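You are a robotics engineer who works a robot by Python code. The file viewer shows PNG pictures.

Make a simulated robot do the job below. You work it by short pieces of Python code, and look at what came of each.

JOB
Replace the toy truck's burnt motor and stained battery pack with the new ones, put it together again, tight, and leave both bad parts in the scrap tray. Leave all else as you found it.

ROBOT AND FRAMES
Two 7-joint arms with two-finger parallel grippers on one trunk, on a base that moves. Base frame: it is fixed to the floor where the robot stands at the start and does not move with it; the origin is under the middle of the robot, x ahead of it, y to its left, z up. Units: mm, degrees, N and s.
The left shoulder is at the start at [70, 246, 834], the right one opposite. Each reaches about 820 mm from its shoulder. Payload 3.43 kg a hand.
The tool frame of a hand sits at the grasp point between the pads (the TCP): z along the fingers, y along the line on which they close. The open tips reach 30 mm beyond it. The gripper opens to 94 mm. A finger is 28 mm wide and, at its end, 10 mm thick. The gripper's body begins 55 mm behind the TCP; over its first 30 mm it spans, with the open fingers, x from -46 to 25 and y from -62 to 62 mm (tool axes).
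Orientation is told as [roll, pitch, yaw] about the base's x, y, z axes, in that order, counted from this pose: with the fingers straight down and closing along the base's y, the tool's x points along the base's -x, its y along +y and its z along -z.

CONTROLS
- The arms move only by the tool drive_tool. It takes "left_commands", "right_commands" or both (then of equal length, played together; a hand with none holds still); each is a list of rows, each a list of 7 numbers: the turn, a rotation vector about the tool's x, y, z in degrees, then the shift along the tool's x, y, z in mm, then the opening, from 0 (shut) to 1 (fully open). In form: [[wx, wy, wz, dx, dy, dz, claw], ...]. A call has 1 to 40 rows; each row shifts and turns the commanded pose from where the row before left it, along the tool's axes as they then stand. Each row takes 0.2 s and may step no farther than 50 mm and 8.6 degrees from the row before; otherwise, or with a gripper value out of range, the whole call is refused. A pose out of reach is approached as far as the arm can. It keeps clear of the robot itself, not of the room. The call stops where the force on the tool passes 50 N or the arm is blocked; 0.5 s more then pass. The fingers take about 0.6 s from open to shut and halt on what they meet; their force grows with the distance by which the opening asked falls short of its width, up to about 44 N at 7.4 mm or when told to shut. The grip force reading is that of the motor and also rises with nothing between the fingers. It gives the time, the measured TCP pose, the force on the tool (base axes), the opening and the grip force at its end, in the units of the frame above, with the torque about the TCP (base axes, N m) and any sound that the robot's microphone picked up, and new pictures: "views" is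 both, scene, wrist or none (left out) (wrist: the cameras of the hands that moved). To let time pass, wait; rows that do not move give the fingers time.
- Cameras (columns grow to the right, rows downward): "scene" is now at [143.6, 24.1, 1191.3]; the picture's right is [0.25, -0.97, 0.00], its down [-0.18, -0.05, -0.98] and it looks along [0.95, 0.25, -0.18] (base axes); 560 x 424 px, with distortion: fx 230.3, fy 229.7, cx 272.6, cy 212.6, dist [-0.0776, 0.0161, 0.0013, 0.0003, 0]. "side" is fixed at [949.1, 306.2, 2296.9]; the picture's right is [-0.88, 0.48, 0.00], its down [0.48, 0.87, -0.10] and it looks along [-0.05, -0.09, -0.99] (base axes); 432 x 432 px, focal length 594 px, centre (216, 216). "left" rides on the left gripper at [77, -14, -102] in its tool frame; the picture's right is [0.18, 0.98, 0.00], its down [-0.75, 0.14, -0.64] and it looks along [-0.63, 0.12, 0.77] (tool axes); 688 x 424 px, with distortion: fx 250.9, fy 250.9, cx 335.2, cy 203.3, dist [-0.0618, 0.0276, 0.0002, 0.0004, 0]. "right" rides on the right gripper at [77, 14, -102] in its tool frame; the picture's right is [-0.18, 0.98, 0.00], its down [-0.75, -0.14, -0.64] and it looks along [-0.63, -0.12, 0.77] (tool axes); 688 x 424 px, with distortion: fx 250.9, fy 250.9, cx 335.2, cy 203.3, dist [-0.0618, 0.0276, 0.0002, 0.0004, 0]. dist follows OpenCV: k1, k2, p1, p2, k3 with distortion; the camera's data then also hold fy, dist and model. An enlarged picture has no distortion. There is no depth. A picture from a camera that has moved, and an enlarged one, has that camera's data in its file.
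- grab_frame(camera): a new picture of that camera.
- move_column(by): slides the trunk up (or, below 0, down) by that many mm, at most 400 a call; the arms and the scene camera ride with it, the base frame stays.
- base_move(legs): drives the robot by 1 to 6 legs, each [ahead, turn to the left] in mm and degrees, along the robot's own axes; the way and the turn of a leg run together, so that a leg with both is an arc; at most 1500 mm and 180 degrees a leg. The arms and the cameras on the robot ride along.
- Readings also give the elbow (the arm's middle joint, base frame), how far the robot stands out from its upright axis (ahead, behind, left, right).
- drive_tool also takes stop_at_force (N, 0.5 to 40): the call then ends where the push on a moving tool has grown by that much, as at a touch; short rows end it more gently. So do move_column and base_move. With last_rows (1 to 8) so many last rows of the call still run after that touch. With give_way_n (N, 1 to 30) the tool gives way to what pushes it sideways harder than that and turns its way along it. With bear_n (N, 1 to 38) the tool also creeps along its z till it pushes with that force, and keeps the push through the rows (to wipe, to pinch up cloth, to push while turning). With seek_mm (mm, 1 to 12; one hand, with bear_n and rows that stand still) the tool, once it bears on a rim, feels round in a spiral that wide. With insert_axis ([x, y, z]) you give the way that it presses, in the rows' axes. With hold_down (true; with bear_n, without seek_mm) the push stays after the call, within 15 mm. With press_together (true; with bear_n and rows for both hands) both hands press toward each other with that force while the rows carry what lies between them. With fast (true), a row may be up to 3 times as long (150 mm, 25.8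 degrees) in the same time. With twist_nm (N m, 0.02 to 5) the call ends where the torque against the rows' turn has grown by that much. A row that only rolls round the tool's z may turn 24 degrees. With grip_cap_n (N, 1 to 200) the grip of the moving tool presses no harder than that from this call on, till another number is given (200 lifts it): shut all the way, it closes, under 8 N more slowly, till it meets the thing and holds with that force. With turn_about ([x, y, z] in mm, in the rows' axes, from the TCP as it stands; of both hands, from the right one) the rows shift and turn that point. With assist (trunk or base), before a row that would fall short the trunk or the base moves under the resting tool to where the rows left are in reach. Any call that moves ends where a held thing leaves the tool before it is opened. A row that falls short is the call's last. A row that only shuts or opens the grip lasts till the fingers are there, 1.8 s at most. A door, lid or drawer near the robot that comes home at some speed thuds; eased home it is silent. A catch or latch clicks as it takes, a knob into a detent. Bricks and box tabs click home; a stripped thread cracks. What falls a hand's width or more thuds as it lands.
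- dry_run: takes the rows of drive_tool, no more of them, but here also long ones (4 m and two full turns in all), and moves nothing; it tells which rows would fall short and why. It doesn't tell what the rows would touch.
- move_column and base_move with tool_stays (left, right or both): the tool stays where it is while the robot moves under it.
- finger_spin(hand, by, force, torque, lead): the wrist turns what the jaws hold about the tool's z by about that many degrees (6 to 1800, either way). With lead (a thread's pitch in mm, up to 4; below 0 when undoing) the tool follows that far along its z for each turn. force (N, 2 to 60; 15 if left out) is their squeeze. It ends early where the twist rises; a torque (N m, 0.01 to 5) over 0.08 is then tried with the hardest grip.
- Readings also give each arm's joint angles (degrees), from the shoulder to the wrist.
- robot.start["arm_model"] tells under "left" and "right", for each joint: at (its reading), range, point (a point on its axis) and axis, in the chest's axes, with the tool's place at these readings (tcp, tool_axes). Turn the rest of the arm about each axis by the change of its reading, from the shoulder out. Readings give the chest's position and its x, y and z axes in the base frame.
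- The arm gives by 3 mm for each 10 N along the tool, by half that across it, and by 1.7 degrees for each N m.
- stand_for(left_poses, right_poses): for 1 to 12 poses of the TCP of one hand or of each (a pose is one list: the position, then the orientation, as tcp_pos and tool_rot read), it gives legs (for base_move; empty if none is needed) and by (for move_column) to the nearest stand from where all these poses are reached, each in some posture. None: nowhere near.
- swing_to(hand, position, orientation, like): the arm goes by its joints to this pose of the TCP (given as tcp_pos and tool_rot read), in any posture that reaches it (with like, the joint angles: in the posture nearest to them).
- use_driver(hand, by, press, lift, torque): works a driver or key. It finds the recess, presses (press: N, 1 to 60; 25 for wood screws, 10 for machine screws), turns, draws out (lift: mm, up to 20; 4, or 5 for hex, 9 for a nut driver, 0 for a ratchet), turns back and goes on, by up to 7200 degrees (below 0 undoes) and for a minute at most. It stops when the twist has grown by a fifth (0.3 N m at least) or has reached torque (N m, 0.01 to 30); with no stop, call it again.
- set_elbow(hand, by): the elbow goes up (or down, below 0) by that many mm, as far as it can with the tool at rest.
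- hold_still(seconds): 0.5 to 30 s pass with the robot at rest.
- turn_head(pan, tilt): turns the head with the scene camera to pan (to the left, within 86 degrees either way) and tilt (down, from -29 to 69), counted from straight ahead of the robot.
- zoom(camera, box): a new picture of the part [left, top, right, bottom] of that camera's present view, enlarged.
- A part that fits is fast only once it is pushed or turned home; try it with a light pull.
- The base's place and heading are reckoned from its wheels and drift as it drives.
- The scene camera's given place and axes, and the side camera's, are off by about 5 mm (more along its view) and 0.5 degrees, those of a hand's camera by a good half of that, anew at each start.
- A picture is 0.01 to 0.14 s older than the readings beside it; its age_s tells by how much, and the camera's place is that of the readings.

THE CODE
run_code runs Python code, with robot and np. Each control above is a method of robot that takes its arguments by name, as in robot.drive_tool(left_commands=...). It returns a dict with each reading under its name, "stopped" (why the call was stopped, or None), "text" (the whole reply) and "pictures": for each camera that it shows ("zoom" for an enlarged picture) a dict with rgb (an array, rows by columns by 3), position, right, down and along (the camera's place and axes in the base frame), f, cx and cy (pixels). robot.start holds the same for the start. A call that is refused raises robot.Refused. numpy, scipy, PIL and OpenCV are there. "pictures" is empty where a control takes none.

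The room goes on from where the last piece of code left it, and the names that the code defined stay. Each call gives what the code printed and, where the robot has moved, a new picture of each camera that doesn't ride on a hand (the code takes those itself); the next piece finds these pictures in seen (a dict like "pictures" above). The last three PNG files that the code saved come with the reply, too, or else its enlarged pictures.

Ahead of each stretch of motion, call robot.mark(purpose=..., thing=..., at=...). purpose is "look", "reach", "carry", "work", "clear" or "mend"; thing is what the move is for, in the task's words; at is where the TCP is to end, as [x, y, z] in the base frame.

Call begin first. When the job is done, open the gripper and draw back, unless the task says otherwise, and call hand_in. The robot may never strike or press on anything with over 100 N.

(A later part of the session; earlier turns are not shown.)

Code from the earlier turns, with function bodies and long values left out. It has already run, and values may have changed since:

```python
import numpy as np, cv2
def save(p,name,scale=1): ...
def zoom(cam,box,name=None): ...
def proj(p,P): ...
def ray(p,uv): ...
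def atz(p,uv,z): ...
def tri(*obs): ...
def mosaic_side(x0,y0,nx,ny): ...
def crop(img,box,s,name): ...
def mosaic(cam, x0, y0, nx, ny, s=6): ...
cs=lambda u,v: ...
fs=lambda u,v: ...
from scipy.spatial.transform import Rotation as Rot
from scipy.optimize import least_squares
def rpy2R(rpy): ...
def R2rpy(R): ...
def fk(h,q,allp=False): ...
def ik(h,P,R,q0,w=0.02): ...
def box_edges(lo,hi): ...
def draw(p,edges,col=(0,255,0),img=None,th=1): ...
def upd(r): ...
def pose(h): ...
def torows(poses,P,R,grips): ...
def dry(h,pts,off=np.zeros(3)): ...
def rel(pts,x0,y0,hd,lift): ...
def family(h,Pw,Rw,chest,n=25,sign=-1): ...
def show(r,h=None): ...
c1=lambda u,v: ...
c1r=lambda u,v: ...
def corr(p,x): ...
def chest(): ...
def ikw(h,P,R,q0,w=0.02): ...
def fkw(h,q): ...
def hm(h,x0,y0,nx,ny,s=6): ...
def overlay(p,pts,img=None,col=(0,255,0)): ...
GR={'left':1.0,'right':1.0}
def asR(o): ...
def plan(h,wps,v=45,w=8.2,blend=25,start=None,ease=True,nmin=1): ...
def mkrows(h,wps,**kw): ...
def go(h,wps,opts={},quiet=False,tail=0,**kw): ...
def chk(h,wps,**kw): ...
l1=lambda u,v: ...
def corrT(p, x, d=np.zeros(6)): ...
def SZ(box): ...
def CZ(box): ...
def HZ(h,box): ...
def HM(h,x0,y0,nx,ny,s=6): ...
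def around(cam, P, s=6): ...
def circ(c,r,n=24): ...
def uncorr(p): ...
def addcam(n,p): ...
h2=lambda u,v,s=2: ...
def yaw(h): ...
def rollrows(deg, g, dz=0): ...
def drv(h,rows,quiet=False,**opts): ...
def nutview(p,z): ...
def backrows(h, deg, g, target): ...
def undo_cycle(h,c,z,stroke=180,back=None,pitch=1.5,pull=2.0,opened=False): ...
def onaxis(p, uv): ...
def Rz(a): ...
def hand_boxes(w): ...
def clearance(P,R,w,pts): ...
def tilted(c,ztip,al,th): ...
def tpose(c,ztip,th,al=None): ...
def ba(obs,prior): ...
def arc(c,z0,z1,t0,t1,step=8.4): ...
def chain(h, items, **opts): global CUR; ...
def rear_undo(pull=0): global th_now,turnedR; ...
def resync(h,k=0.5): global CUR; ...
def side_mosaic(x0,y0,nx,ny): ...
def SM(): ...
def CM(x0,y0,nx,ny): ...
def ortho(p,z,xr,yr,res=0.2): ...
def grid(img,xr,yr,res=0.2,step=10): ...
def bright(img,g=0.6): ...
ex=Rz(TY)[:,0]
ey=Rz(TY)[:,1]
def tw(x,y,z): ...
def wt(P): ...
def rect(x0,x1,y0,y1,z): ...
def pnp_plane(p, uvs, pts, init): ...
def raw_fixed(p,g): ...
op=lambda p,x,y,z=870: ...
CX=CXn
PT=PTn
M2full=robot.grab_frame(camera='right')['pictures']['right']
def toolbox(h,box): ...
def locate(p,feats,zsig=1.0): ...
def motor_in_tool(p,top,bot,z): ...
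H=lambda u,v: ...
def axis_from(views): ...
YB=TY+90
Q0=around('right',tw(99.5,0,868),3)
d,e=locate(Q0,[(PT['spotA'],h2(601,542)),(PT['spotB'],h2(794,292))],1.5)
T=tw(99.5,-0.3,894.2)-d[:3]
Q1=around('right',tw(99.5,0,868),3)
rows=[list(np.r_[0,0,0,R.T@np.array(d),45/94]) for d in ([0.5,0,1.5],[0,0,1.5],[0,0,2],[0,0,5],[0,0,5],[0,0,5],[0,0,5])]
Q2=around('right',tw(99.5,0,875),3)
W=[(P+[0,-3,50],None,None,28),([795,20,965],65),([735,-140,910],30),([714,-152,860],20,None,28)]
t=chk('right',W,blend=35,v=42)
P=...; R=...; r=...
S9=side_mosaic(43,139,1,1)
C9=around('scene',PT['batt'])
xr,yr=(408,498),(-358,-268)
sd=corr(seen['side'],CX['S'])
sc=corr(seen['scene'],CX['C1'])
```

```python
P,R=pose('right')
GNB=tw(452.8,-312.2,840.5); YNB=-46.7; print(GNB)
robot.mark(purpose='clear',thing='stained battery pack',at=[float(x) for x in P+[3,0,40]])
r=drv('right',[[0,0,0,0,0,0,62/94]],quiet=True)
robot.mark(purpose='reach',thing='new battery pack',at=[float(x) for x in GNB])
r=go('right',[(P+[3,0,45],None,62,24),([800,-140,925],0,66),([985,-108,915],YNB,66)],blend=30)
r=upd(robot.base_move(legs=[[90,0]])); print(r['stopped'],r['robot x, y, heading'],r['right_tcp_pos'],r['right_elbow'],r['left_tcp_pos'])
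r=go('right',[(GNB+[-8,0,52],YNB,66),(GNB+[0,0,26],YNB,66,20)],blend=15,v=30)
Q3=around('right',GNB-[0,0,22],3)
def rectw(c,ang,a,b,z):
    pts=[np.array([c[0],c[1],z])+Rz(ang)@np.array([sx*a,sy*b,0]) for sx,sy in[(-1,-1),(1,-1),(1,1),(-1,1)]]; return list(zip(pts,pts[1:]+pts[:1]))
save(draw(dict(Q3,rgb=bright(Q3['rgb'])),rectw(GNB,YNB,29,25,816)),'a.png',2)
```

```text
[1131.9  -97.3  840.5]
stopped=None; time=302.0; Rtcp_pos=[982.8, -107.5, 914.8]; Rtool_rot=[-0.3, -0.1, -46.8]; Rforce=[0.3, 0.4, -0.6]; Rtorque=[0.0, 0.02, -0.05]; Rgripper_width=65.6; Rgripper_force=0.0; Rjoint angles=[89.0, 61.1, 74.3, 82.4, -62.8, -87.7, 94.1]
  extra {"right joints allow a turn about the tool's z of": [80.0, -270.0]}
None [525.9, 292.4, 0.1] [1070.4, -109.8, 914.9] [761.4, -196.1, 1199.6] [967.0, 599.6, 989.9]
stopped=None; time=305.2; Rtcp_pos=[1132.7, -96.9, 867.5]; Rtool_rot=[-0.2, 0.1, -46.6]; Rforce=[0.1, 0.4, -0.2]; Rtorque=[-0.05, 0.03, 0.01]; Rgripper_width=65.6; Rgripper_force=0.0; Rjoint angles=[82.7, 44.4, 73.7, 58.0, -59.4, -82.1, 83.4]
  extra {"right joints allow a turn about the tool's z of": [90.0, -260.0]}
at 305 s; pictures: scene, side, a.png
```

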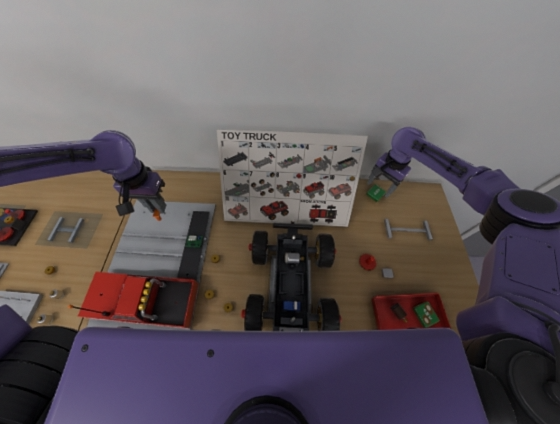

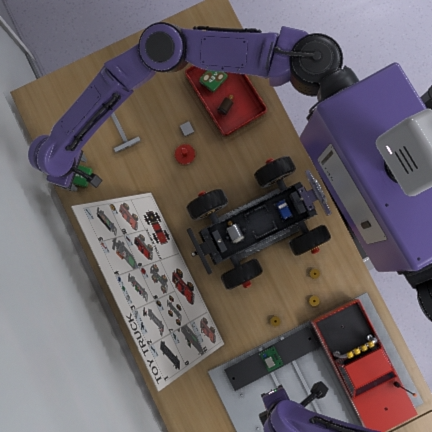

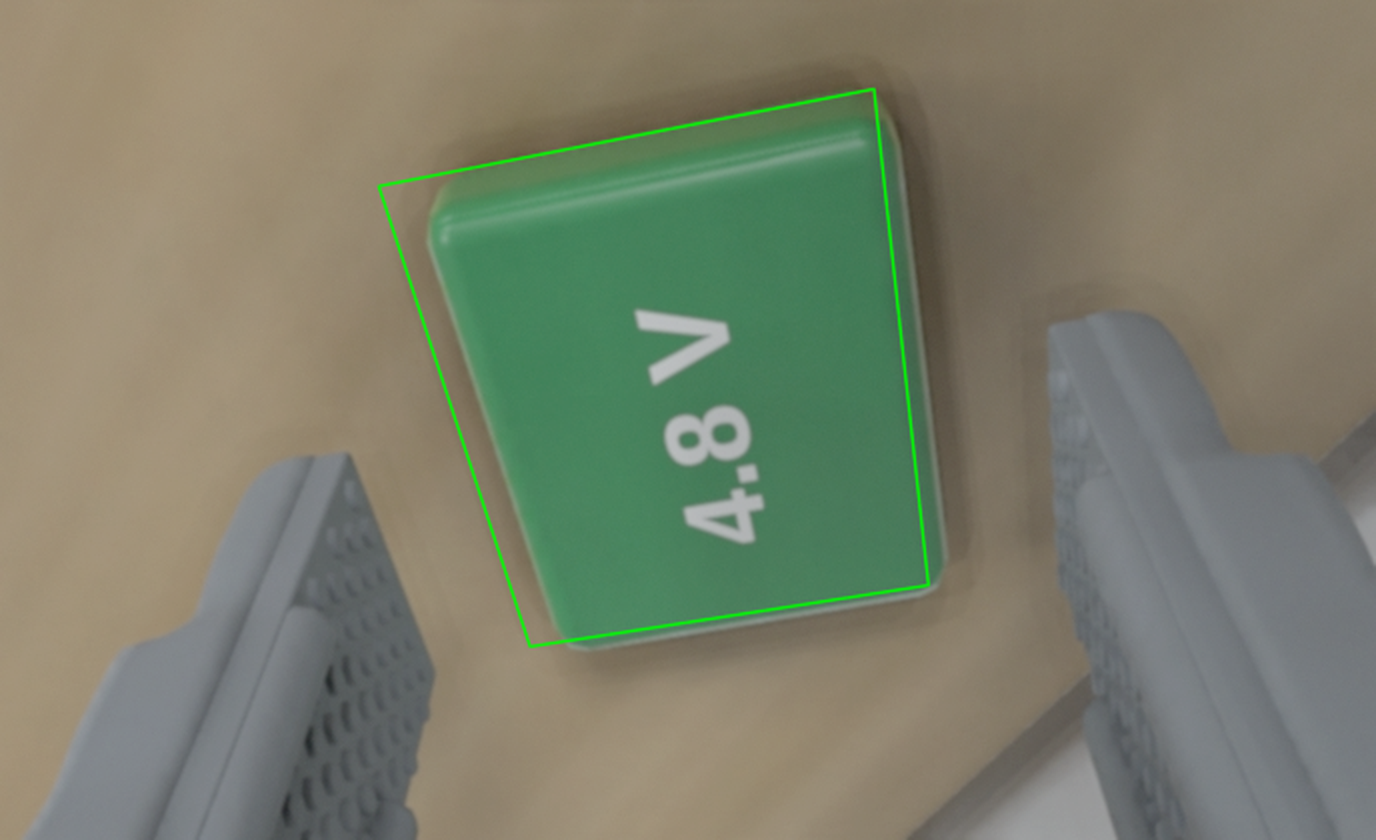

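```python
def green_edges(p,poly):
    """sub-pixel outline points of the green pack near given line segments (pixel coords at 2x)"""
    img=cv2.GaussianBlur(p['rgb'].astype(np.float32),(0,0),0.7); g=img[...,1]-0.5*(img[...,0]+img[...,2]); out=[]
    for a,b in poly:
        a=np.array(h2(*a));b=np.array(h2(*b)); t=(b-a)/np.linalg.norm(b-a); n=np.array([-t[1],t[0]]); pts=[]
        for s in np.linspace(0,1,15):
            c=a+(b-a)*s; k=np.arange(-6,6.01,.25); xy=(c+k[:,None]*n).astype(np.float32)
            v=cv2.remap(g,xy[None,:,0],xy[None,:,1],cv2.INTER_LINEAR)[0]; dv=np.abs(np.gradient(v)); w=np.maximum(dv-dv.max()*.6,0)
            pts.append(c+n*(k@w/w.sum()))
        out.append(np.array(pts))
    return out
def fit_pack(p,edges,init,dims=None,r=2.5):
    # edges: left, right, far silhouettes; pack pose in tool axes (x,y,ztop,yaw)
    rays=[[ray(p,uv) for uv in e] for e in edges]; R=p['R']
    def f(v,L,Wd):
        res=[]; A=Rz(v[3]); 
        for rs,(pt,ax) in zip(rays,[([0,-(Wd/2-r),r],0),([0,Wd/2-r,r],0),([-(L/2-r),0,r],1)]):
            c=v[:3]+A@np.array(pt); a=A[:,ax]
            for o,d in rs:
                o=R.T@(o-p['tcp']); d=R.T@d; n=np.cross(a,d); n/=np.linalg.norm(n); res.append(abs((o-c)@n)-r)
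        return np.array(res)
    s=least_squares(lambda v:f(v,*dims),init,loss='soft_l1',f_scale=.1); return s.x,np.std(s.fun)
E0=green_edges(Q0,[((425,270),(535,620)),((903,170),(935,530)),((590,648),(890,602))])
E1=green_edges(Q1,[((385,245),(420,350)),((931,130),(944,225)),((590,670),(920,618))])
E3=green_edges(Q3,[((440,280),(555,620)),((906,180),(944,540)),((610,649),(900,601))])
for p,E in [(Q0,E0),(Q3,E3)]:
    v,sd_=fit_pack(p,E,[0,0,48,0],(58,50)); print(v,round(sd_,2),p['tcp']+p['R']@v[:3])
d0,_=locate(Q0,[(PT['spotA'],h2(601,542)),(PT['spotB'],h2(794,292))],1.5); print(d0)
lab0=[h2(624,307),h2(641,381),h2(683,523),h2(741,543),h2(675,431),h2(716,428)]
lab3=[h2(635,311),h2(653,384),h2(684,512),h2(753,543),h2(688,434),h2(727,431)]
LAB=np.array([wt(atz(Q0,uv,871.2-d0[2])+d0[:3]) for uv in lab0]); print(LAB)
```

```text
[ 8.4  2.6 36.2 -0.6] 0.09 [793.4 222.8 883. ]
[ 6.8  0.4 38.6 -0.7] 0.04 [1128.2  -91.7  828.9]
[ 1.4 -0.3 -0.2 -0.  -0.  -0. ]
[[103.9 -15.  871.2]
 [103.8  -6.5 871.2]
 [102.6  11.7 871.2]
 [ 96.5  15.6 871.2]
 [101.3   0.  871.2]
 [ 96.8   0.5 871.2]]
at 305 s; pictures: none, as the robot has not moved
```

```python
def fit_pack(p,edges,init,dims=(58,50),r=2.5):
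    rays=[[ray(p,uv) for uv in e] for e in edges]; R=p['R']
    def f(v,L,Wd):
        res=[]; A=Rz(v[3])
        for rs,(pt,ax,out) in zip(rays,[([0,-(Wd/2-r),r],0,[0,-1,0]),([0,Wd/2-r,r],0,[0,1,0]),([-(L/2-r),0,r],1,[-1,0,0])]):
            c=v[:3]+A@np.array(pt); a=A[:,ax]
            for o,d in rs:
                o=R.T@(o-p['tcp']); d=R.T@d; n=np.cross(a,d); n/=np.linalg.norm(n); n*=np.sign(n@(A@np.array(out))); res.append((o-c)@n-r)
        return np.array(res)
    s=least_squares(lambda v:f(v,*dims),init,loss='soft_l1',f_scale=.1); return s.x,np.std(s.fun)
for p,E in [(Q0,E0),(Q1,E1),(Q3,E3)]:
    v,sd_=fit_pack(p,E,[0,0,48,0]); print(v,round(sd_,2),p['tcp']+p['R']@v[:3],wt(p['tcp']+p['R']@v[:3]))
```

```text
[-2.6  4.  51.8 -0.6] 0.11 [792.7 233.8 867.3] [ 97.7   1.8 867.3]
[-1.7  0.8 25.2 -0.9] 0.08 [792.1 233.4 869.4] [ 97.2   1.4 869.4]
[-4.2  1.5 54.6 -0.7] 0.04 [1136.5  -99.   812.9] [ 457.4 -313.7  812.9]
at 305 s; pictures: none, as the robot has not moved
```

```python
P,R=pose('right'); T=P+R@np.array([-2.4,1.8,0])+[0,0,-27.3]
r=go('right',[(T+[0,0,12],YNB,61,8),(T,YNB,59,4)],blend=1,opts=dict(stop_at_force=4))
r=drv('right',[[0,0,0,0,0,0,44.5/94]]+[[0,0,0,0,0,0,44.5/94]]*1)
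Q4=around('right',T-[0,0,25],3)
save(bright(np.vstack([Q1['rgb'],Q4['rgb']])),'a.png',2)
```

```text
stopped=None; time=307.1; Rtcp_pos=[1135.7, -97.0, 838.4]; Rtool_rot=[0.3, -0.3, -46.6]; Rforce=[-0.6, -0.1, 0.8]; Rtorque=[0.05, 0.03, -0.01]; Rgripper_width=59.0; Rgripper_force=0.0; Rjoint angles=[78.3, 41.9, 75.8, 53.5, -61.6, -79.0, 80.6]
  extra {"right joints allow a turn about the tool's z of": [90.0, -250.0]}
stopped=None; time=308.3; Rtcp_pos=[1134.7, -96.2, 838.9]; Rtool_rot=[0.2, -0.3, -46.6]; Rforce=[-0.3, -0.5, 0.6]; Rtorque=[0.02, 0.0, -0.03]; Rgripper_width=49.4; Rgripper_force=26.5; Rjoint angles=[78.4, 42.0, 75.7, 53.7, -61.6, -79.0, 80.8]
  extra {'left_mean force': [0.07, -0.26, 0.11], 'right_mean force': [-0.22, -0.1, 0.0], "right joints allow a turn about the tool's z of": [90.0, -250.0]}
at 308 s; pictures: scene, side, a.png
```

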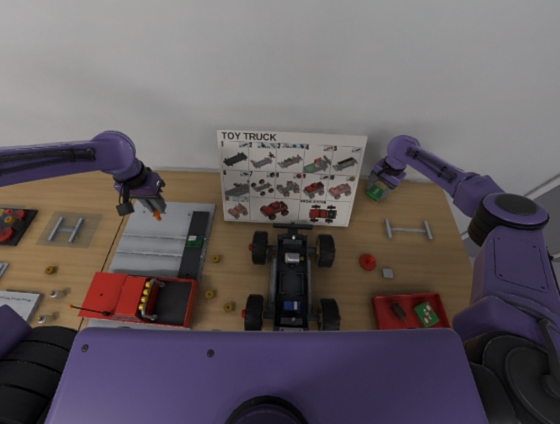

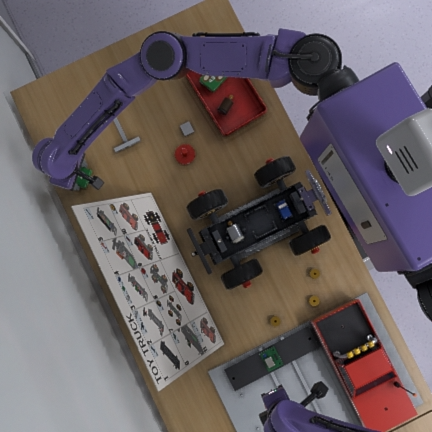

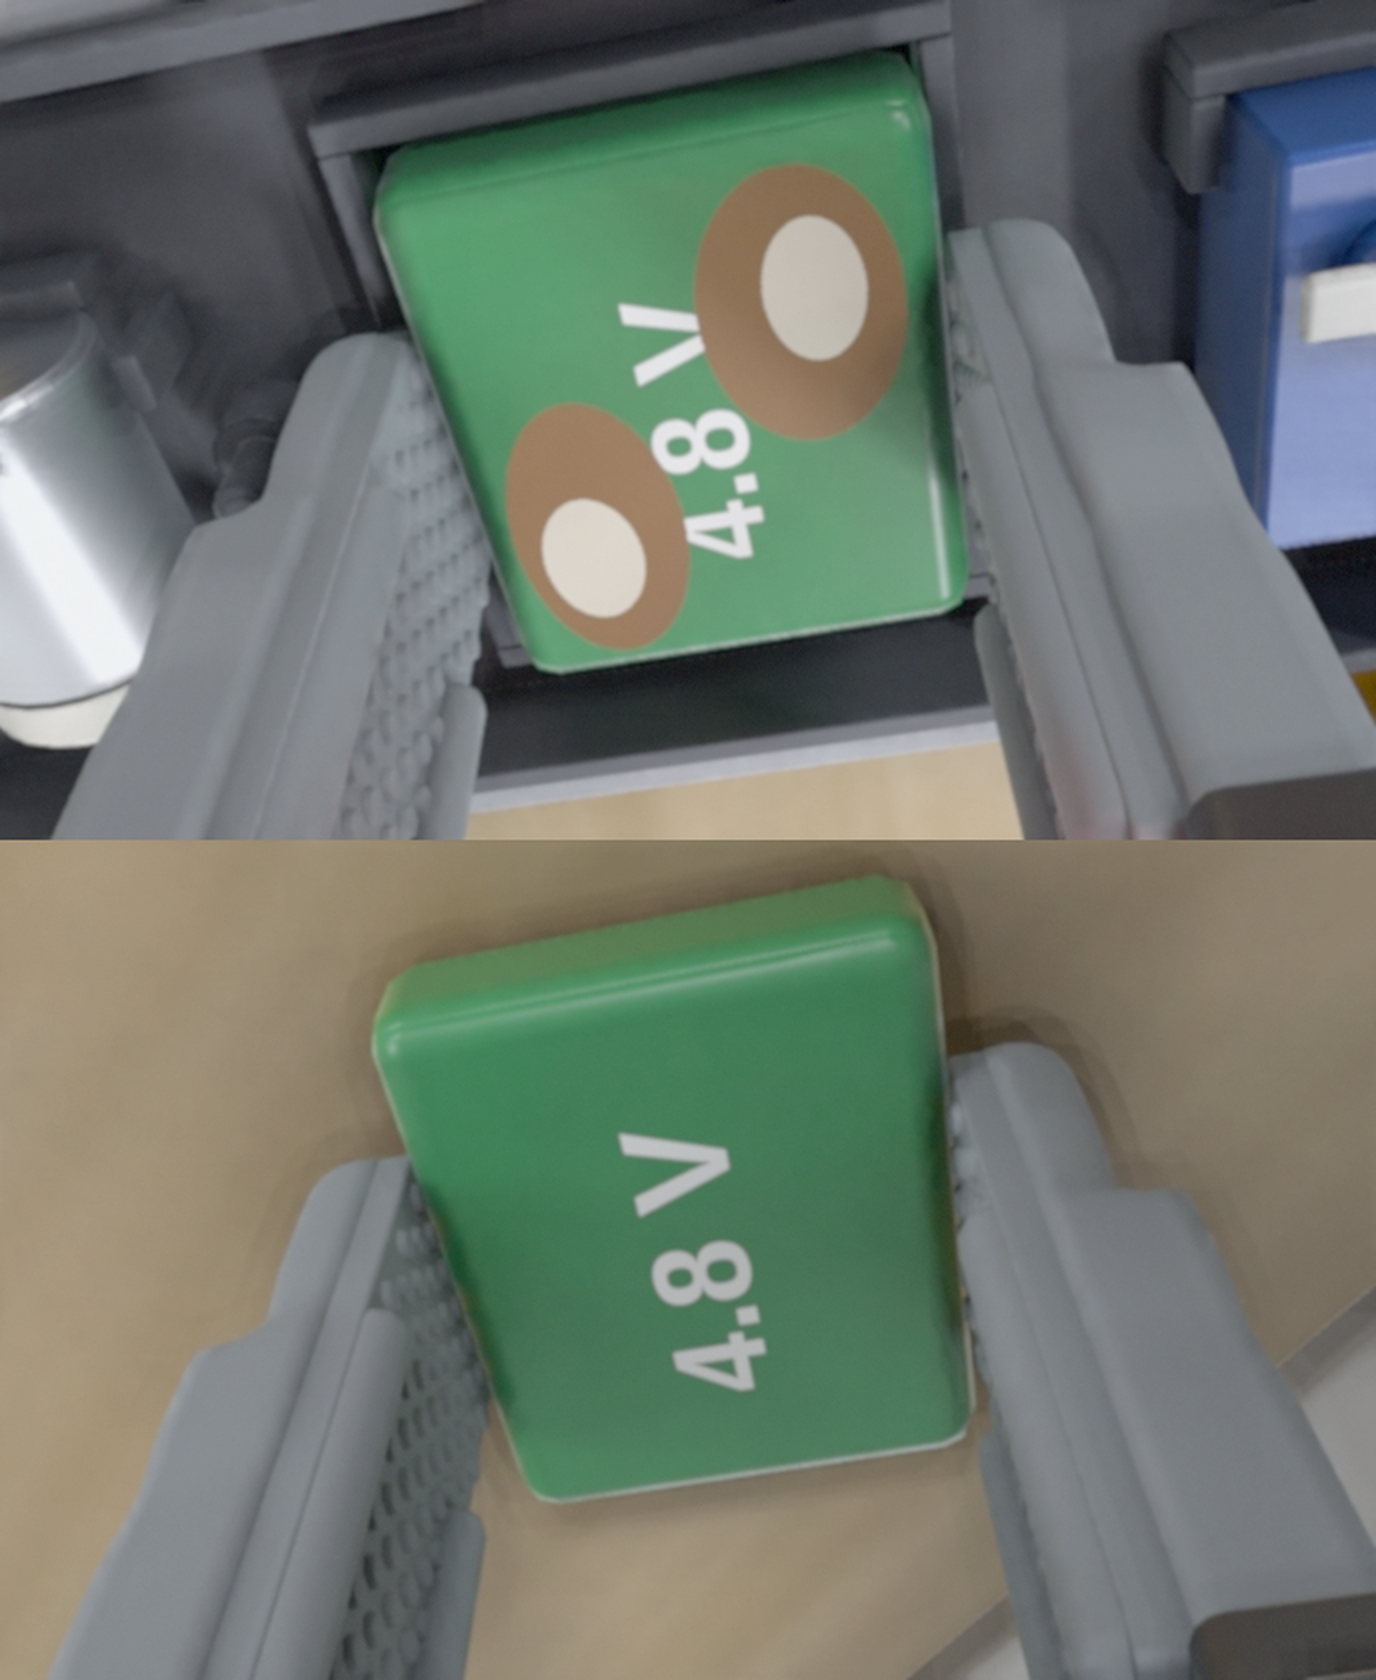

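```python
P,R=pose('right'); GR['right']=44.5/94
robot.mark(purpose='carry',thing='new battery pack',at=[float(x) for x in tw(98.6,-0.4,894)])
r=go('right',[(P+[0,0,45],None,None,20),([1010,-90,955],5)],blend=30,v=35)
r=upd(robot.base_move(legs=[[-90,0]])); print(r['stopped'],r['robot x, y, heading'],r['right_tcp_pos'],r['left_tcp_pos'])
T=tw(98.6,-0.4,894)
r=go('right',[(T+[25,-140,85],55),(T+[0,-10,68],YB),(T+[0,0,24],YB,None,18)],blend=30,v=38)
Q5=around('right',tw(99.5,0,875),3)
save(bright(np.vstack([Q2['rgb'],Q5['rgb']])),'a.png',2)
```

```text
stopped=None; time=310.9; Rtcp_pos=[1010.6, -90.2, 954.6]; Rtool_rot=[0.3, 0.0, 4.7]; Rforce=[0.1, -0.6, -0.5]; Rtorque=[-0.02, -0.02, -0.03]; Rgripper_width=49.4; Rgripper_force=25.5; Rjoint angles=[94.2, 72.8, 75.0, 102.1, -62.6, -94.1, 52.9]
  extra {"right joints allow a turn about the tool's z of": [120.0, -230.0]}
None [438.2, 286.2, -0.1] [921.6, -91.5, 953.5] [880.0, 598.8, 989.8]
stopped=None; time=316.2; Rtcp_pos=[791.9, 232.4, 918.7]; Rtool_rot=[-0.1, -0.2, 87.4]; Rforce=[0.1, 1.2, -1.2]; Rtorque=[0.01, 0.01, 0.0]; Rgripper_width=49.4; Rgripper_force=25.9; Rjoint angles=[84.8, 33.7, 76.3, 121.5, -74.9, -93.3, 30.2]
  extra {"right joints allow a turn about the tool's z of": [200.0, -210.0]}
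at 316 s; pictures: scene, side, a.png
```

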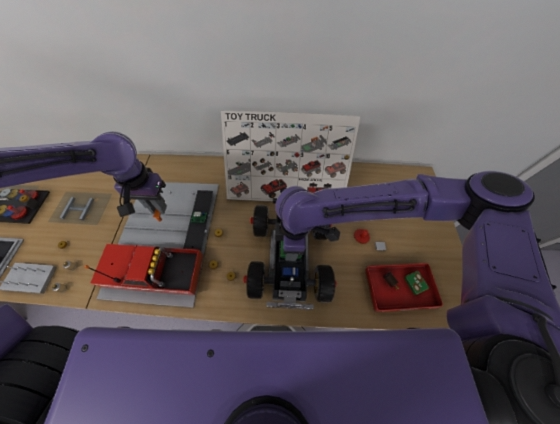

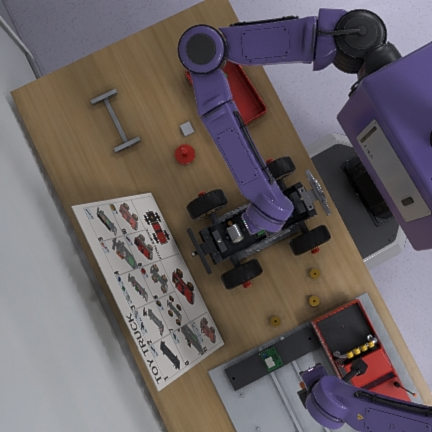

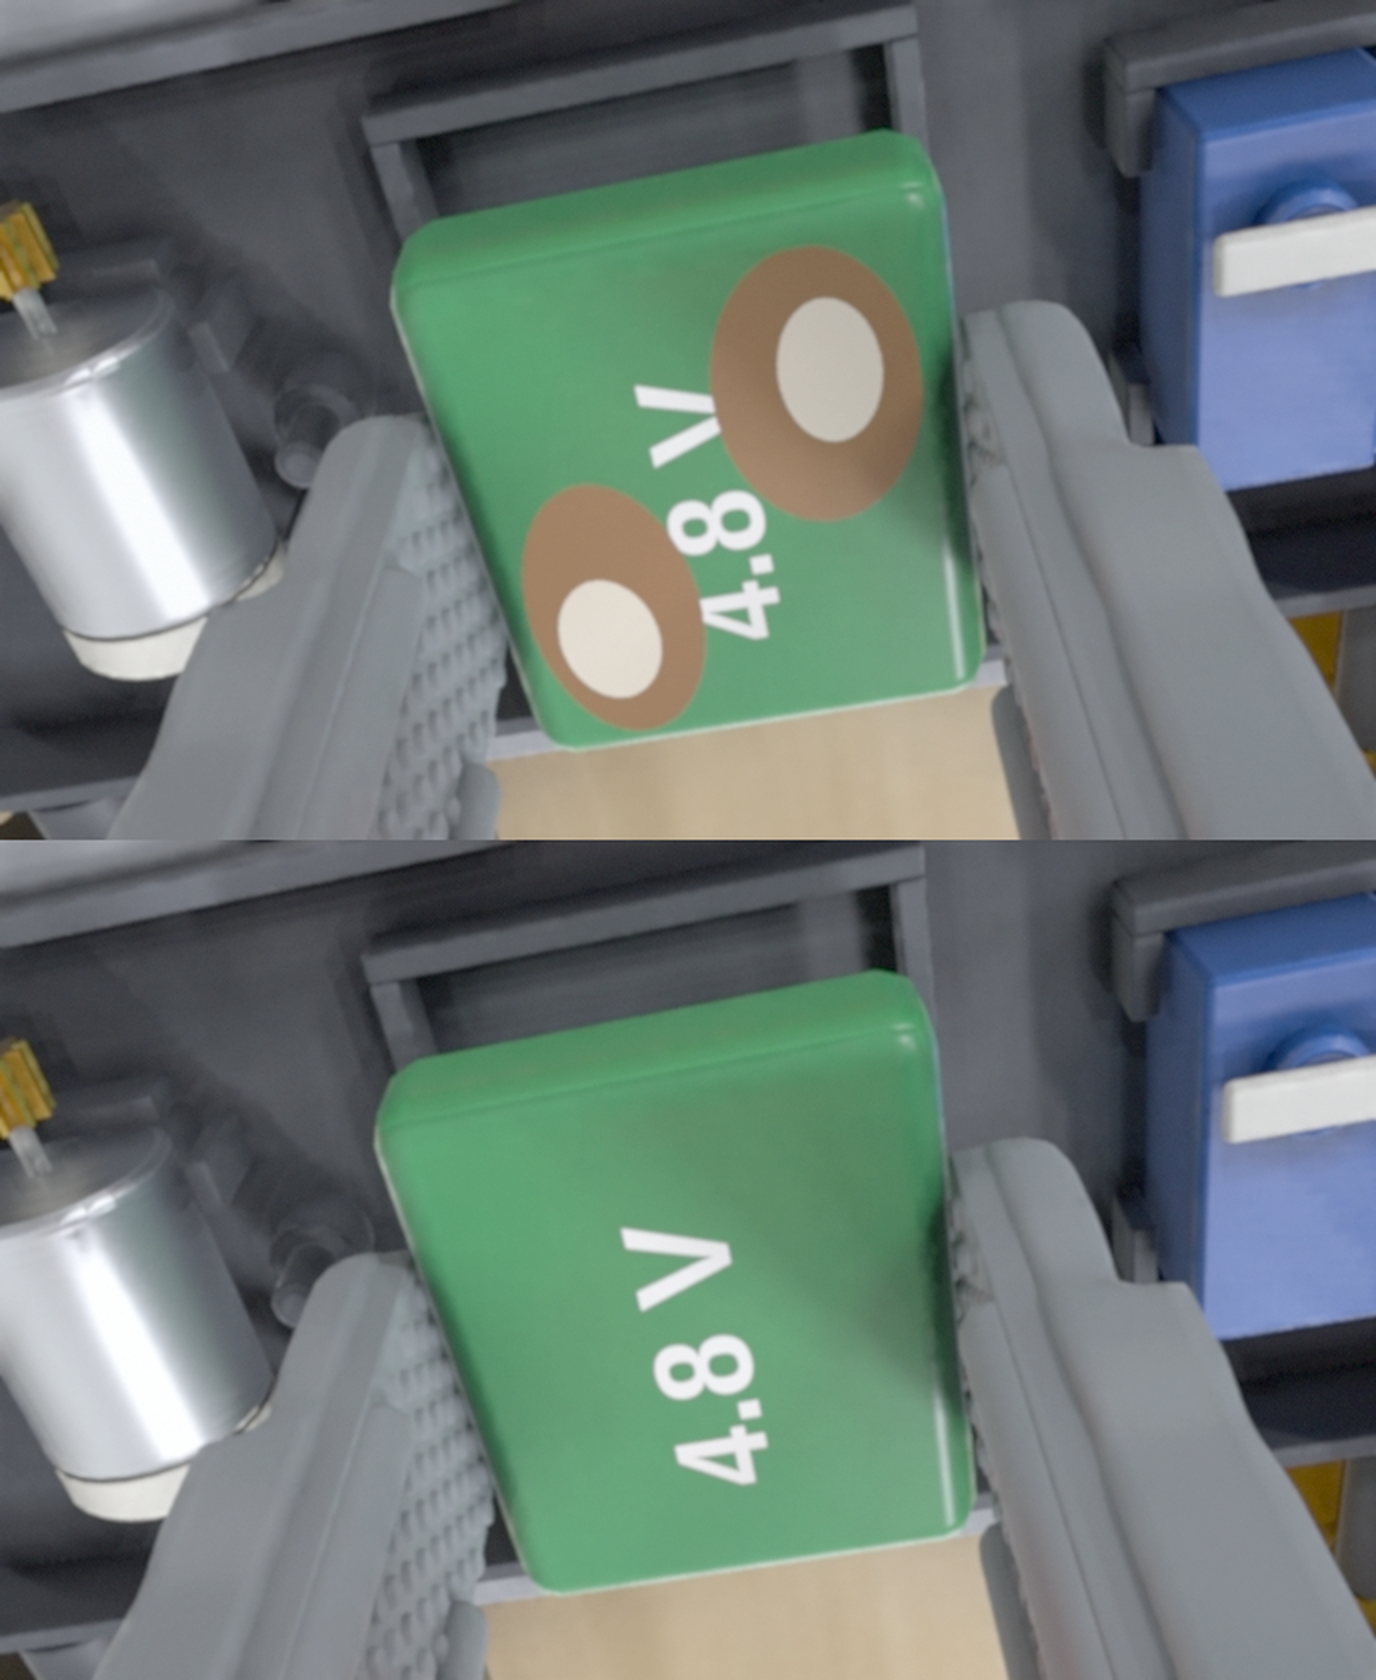

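```python
def pack_state(p,fe,poly):
    d,e=locate(p,fe,1.5); E=green_edges(p,poly); v,s_=fit_pack(p,E,[0,0,25,0])
    Rc=Rot.from_rotvec(np.radians(d[3:])).as_matrix()
    print('shift',d.round(1),round(e,1),'in tool',v.round(2),'pack in truck axes',wt(p['tcp']+d[:3]+Rc@p['R']@v[:3]).round(2),'yaw',round(R2rpy(p['R'])[2]+d[5]-v[3]-YB,2))
    return d,v
c1_,c2_=tw(124.3,-30,862.3),tw(72.7,-30,862.3)
pack_state(Q1,[(c1_,h2(349,155)),(c2_,h2(917,42))],[((385,245),(420,350)),((931,130),(944,225)),((590,670),(920,618))])
pack_state(Q2,[(c1_,h2(398,143)),(c2_,h2(885,44)),(PT['pinF'],h2(296,463))],[((400,320),(435,425)),((947,215),(960,310)),((605,748),(935,694))])
d,v=pack_state(Q5,[(c1_,h2(399,982-840)),(c2_,h2(893,883-840)),(PT['pinF'],h2(292,1304-840))],[((385,1160-840),(420,1265-840)),((936,1055-840),(949,1150-840)),((592,1591-840),(925,1538-840))])
```

```text
shift [ 0.3 -0.1 -1.4  0.   0.  -0.1] 0.8 in tool [-1.6  0.8 25.2 -0.9] pack in truck axes [ 97.4   1.4 867.9] yaw 0.88
shift [ 0.2 -0.3  0.8 -0.  -0.   0.1] 1.7 in tool [-0.3  1.7 26.9 -0.9] pack in truck axes [ 95.8   0.9 894.2] yaw 1.09
shift [ 0.6 -0.1 -0.3 -0.  -0.   0.1] 2.1 in tool [-0.4  0.2 24.4 -0.2] pack in truck axes [ 97.4   0.7 894. ] yaw 0.58
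at 316 s; pictures: none, as the robot has not moved
```

```python
P,R=pose('right'); dd=0.7*ex+0.5*ey
r=go('right',[(P+dd+[0,0,-8],YB,None,4),(P+dd+[0,0,-31],YB,None,2.2)],blend=1,ease=False,opts=dict(stop_at_force=3.5))
Q6=around('right',tw(99.5,0,868),3)
save(bright(np.vstack([Q1['rgb'],Q6['rgb']])),'a.png',2)
```

```text
stopped=stopped in row 8 (right hand): the force on the tool changed by as much as was asked; the commanded pose now lies on the row's line, as far along as the tool got; time=318.3; Rtcp_pos=[793.1, 233.6, 901.1]; Rtool_rot=[-0.1, 0.2, 87.0]; Rforce=[0.0, 0.3, -0.6]; Rtorque=[0.04, 0.06, -0.01]; Rgripper_width=49.4; Rgripper_force=26.2; Rjoint angles=[83.5, 32.6, 74.6, 119.9, -77.4, -91.7, 30.3]
  extra {"right joints allow a turn about the tool's z of": [190.0, -200.0], 'stopped in row 8 (right hand)': "the force on the tool changed by as much as was asked; the commanded pose now lies on the row's line, as far along as the tool got"}
at 318 s; pictures: scene, side, a.png
```

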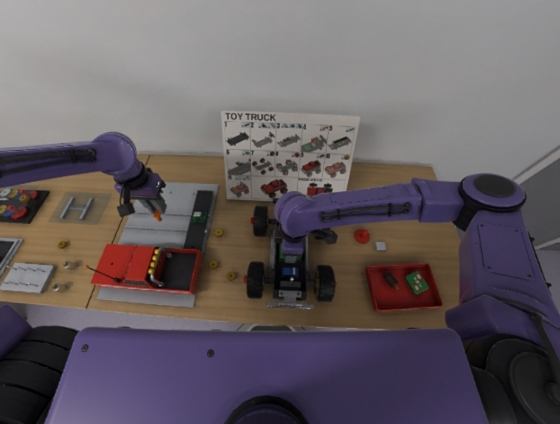

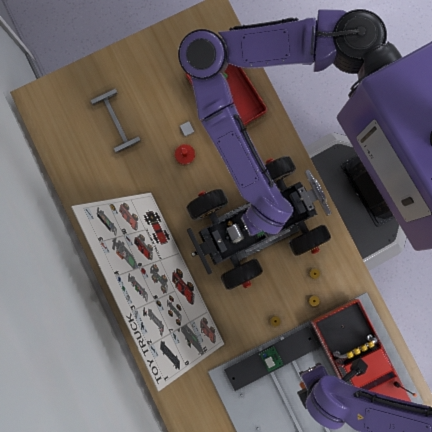

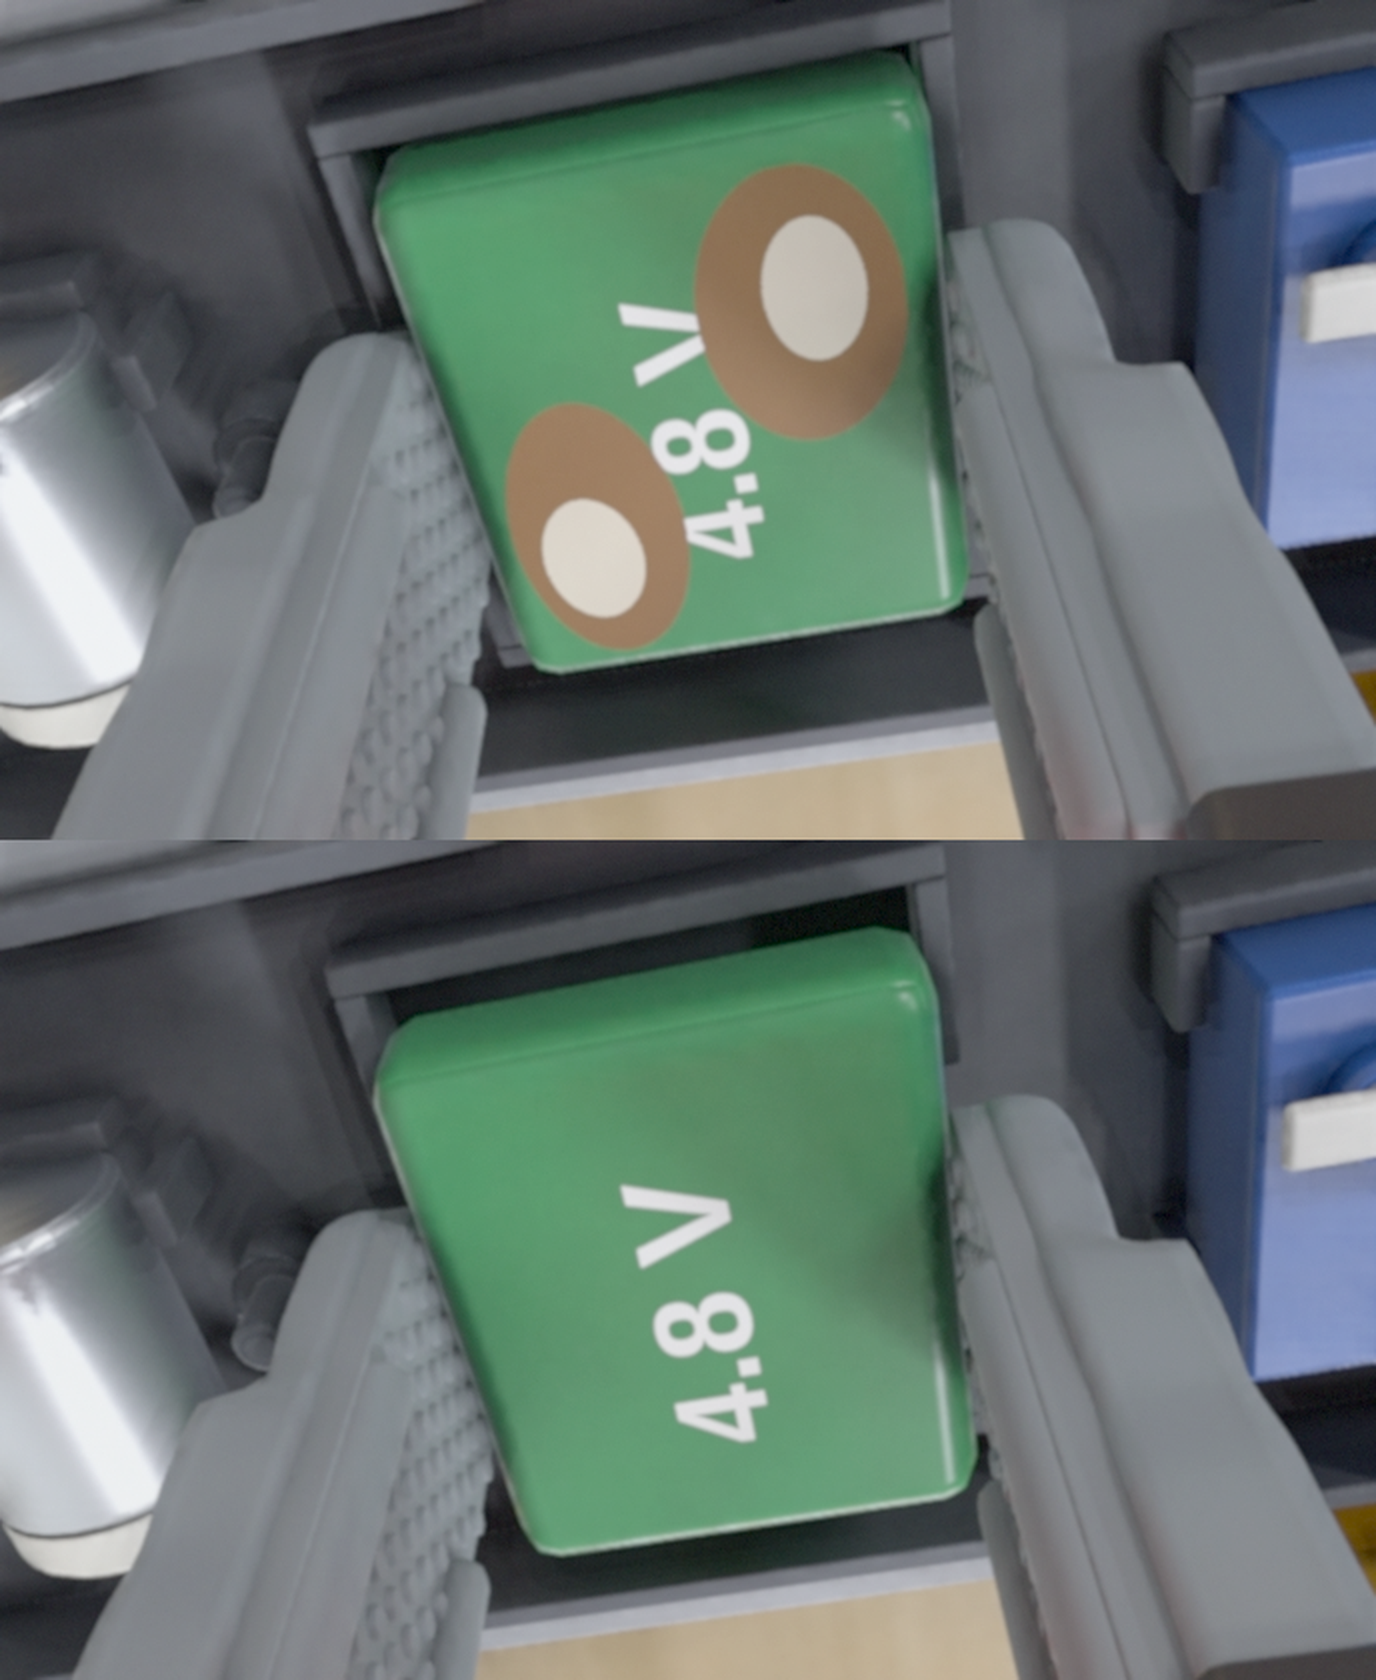

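```python
d,v=pack_state(Q6,[(c1_,h2(384,993-840)),(c2_,h2(913,882-840)),(PT['pinF'],h2(256,1349-840))],[((385,1120-840),(420,1222-840)),((937,1015-840),(949,1105-840)),((590,1552-840),(925,1498-840))])
def near_edge(p,d,seg,zb,r=2.5):
    E=green_edges(p,[seg])[0]; out=[]
    for uv in E[[1,7,13]]:
        o,dd=ray(p,uv); o=wt(o+d[:3]); dd=np.array([dd@ex,dd@ey,dd[2]])
        y=o[1]+dd[1]*(zb+r-o[2])/dd[2]; out.append(y+r*np.hypot(dd[1],dd[2])/abs(dd[2])-r)
    return np.array(out)
ztcp=Q6['tcp'][2]+d[2]; print('tcp z',ztcp)
for zb in (862.3,863.5,865): print(zb,near_edge(Q6,d,((450,1010-840),(850,931-840)),zb))
c=around('scene',tw(80,0,865)); xr,yr=(55,110),(-42,42)
save(grid(bright(ortho(c,862.3,xr,yr,.08),.5),xr,yr,.08),'b.png')
```

```text
shift [ 1.1 -0.7  0.4 -0.1  0.1  0.1] 7.1 in tool [-0.6  1.2 25.  -0.2] pack in truck axes [ 98.2   1.5 876.5] yaw 0.21
tcp z 901.4539341720778
862.3 [-27.8 -27.7 -27.7]
863.5 [-28.2 -28.1 -28.1]
865 [-28.7 -28.6 -28.6]
at 318 s; pictures: b.png
```

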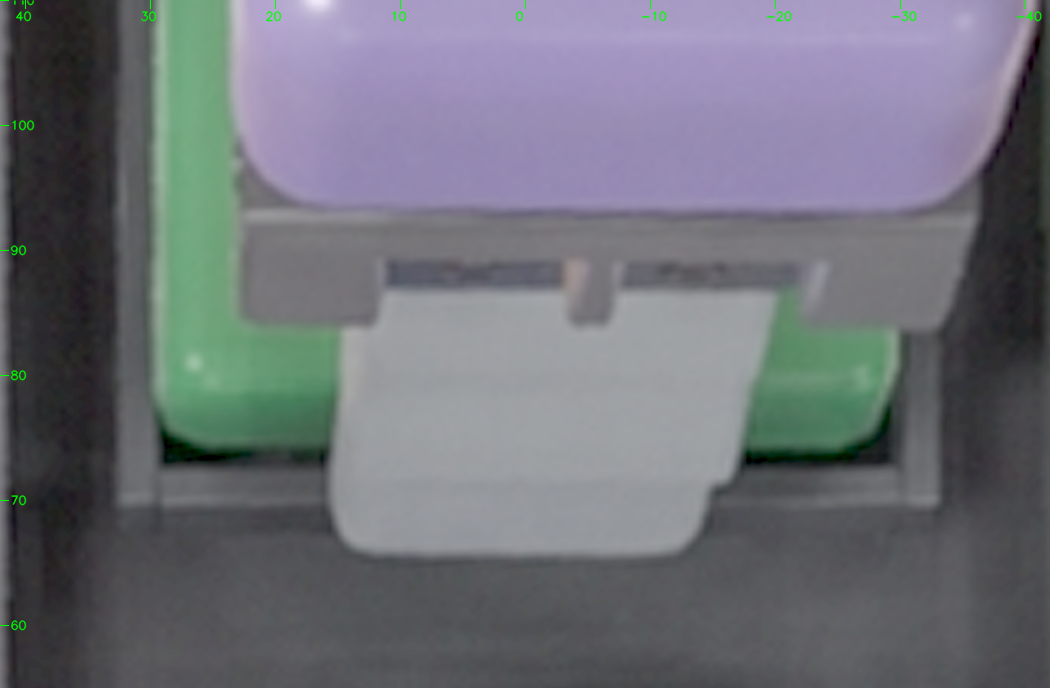

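```python
P,R=pose('right'); dd=0.3*ex-1.15*ey
r=go('right',[(P+dd+[0,0,0.2],None,None,0.7),(P+dd+[0,0,-14],None,None,1.6)],blend=.1,ease=False,opts=dict(stop_at_force=3.5))
Q7=around('right',tw(99.5,0,868),3)
save(bright(Q7['rgb']),'a.png',2)
c=around('scene',tw(80,0,865))
save(grid(bright(ortho(c,862.3,xr,yr,.08),.5),xr,yr,.08),'b.png',.8)
```

```text
stopped=stopped in row 6 (right hand): the force on the tool changed by as much as was asked; the commanded pose now lies on the row's line, as far along as the tool got; time=320.0; Rtcp_pos=[792.9, 232.3, 899.4]; Rtool_rot=[-0.3, 0.3, 86.9]; Rforce=[0.5, -0.5, 1.8]; Rtorque=[-0.05, 0.02, 0.01]; Rgripper_width=49.4; Rgripper_force=25.8; Rjoint angles=[83.7, 32.7, 74.2, 120.0, -77.5, -91.4, 30.2]
  extra {"right joints allow a turn about the tool's z of": [150.0, -200.0], 'stopped in row 6 (right hand)': "the force on the tool changed by as much as was asked; the commanded pose now lies on the row's line, as far along as the tool got"}
at 320 s; pictures: scene, side, a.png, b.png
```

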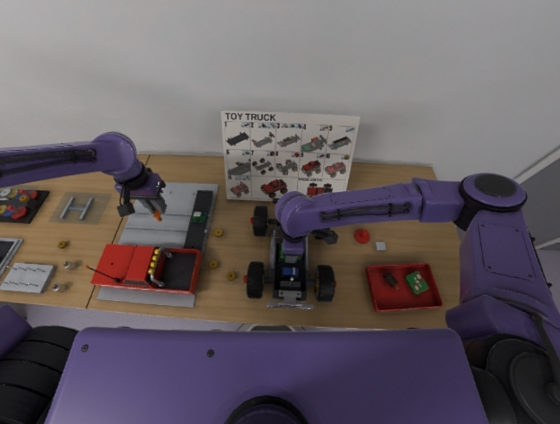

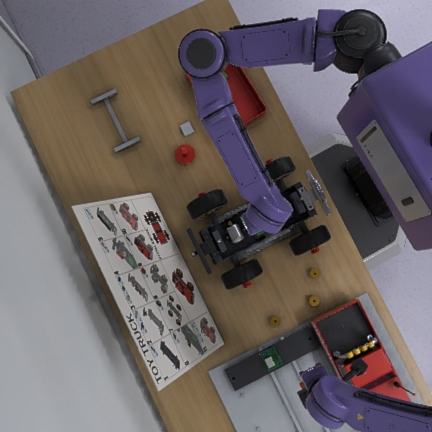

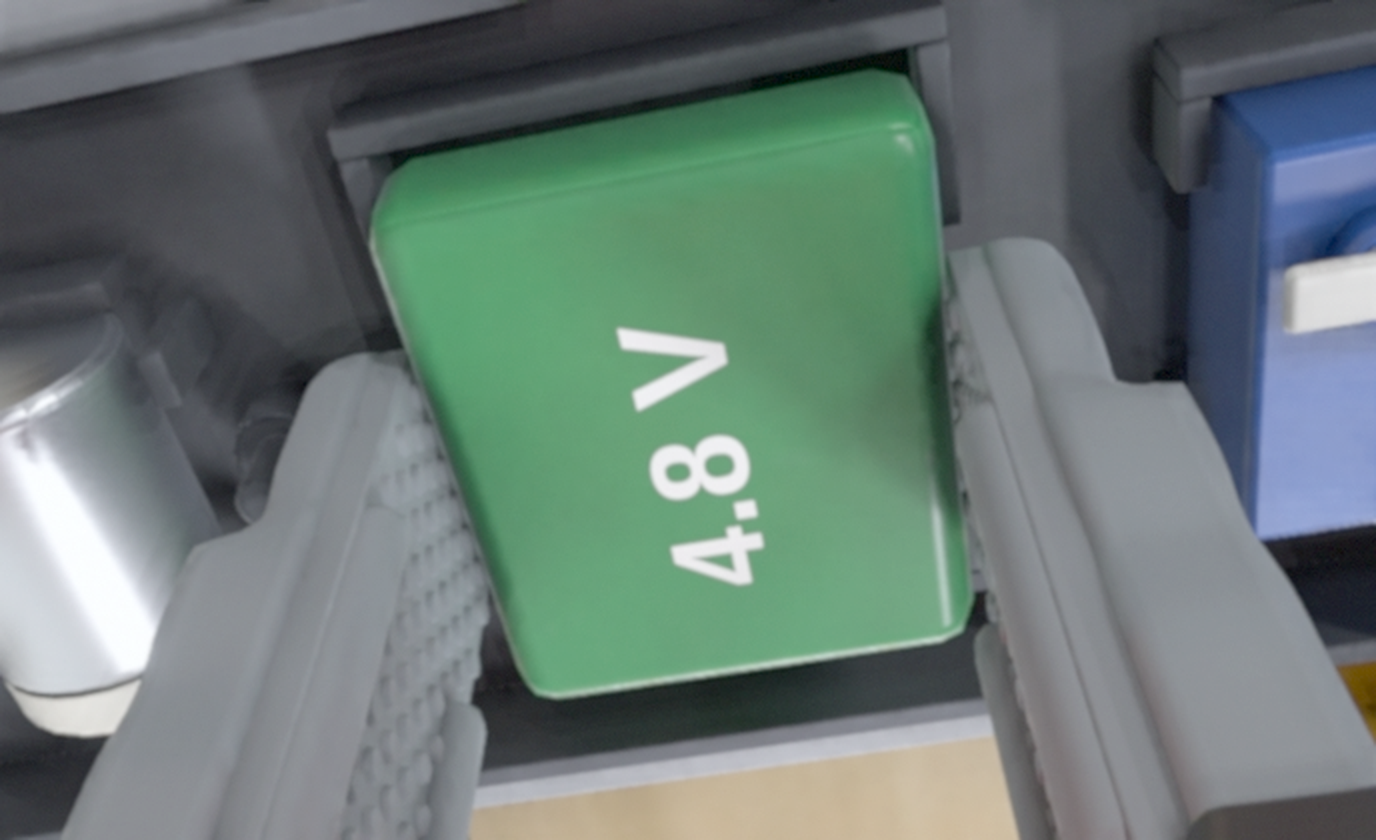

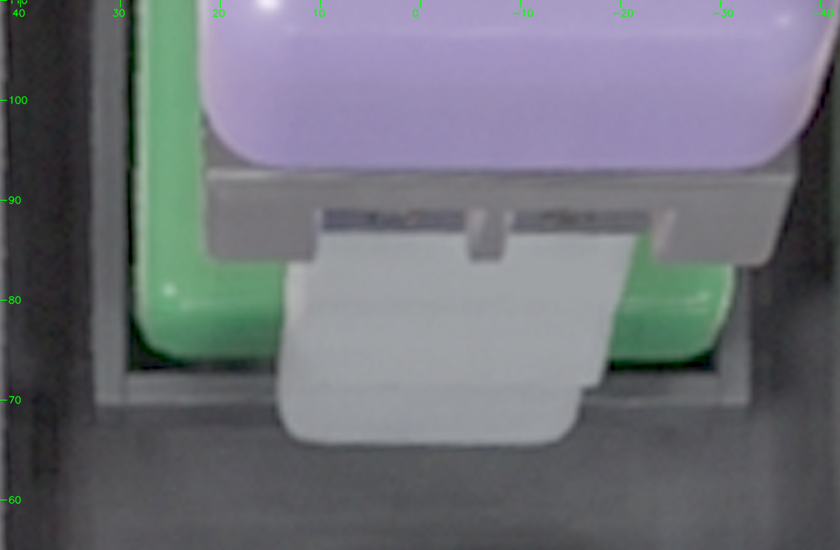

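```python
r=drv('right',[[0,0,0,0,0,0,43/94]]*3,bear_n=7,seek_mm=2)
print(r['text'][-500:])
Q8=around('right',tw(99.5,0,868),3)
save(bright(Q8['rgb']),'a.png',2)
c=around('scene',tw(80,0,865))
save(grid(bright(ortho(c,862.3,xr,yr,.08),.5),xr,yr,.08),'b.png',.8)
```

```text
stopped=stopped in row 3 (right hand): it sank and bears again, or is held from two sides; the commanded pose is now the measured one; time=323.8; Rtcp_pos=[793.3, 233.2, 892.7]; Rtool_rot=[0.0, -0.5, 87.4]; Rforce=[-1.0, 0.9, 1.0]; Rtorque=[-0.02, -0.01, 0.01]; Rgripper_width=49.1; Rgripper_force=34.7; Rjoint angles=[83.2, 32.7, 73.5, 119.4, -78.8, -89.5, 28.5]
  extra {'left_mean force': [-0.1, -0.07, -0.13], 'right_mean force': [0.72, -0.47, 4.26], "right joints allow a turn about the tool's z of": [150.0, -200.0], 'the right tool went since the first touch': [0.1, 0.8, -7.4], 'stopped in row 3 (right hand)': 'it sank and bears again, or is held from two sides; the commanded pose is now the measured one'}
t the tool's z of: [150.0, -200.0]
the right tool went since the first touch: [0.1, 0.8, -7.4]
trunk travel left (down, up): [-793.0, 47.0]
robot x, y, heading: [438.2, 286.2, -0.1]
stands out: [502.0, 272.0, 552.0, 447.0]
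chest position: [435.8, 287.2, 1212.5]
chest axes: [[1.0, 0.0013, -0.0001], [-0.0013, 1.0, -0.0001], [0.0001, 0.0001, 1.0]]
head pan, tilt: [0.0, 60.0]
stopped in row 3 (right hand): it sank and bears again, or is held from two sides; the commanded pose is now the measured one
at 324 s; pictures: scene, side, a.png, b.png
```

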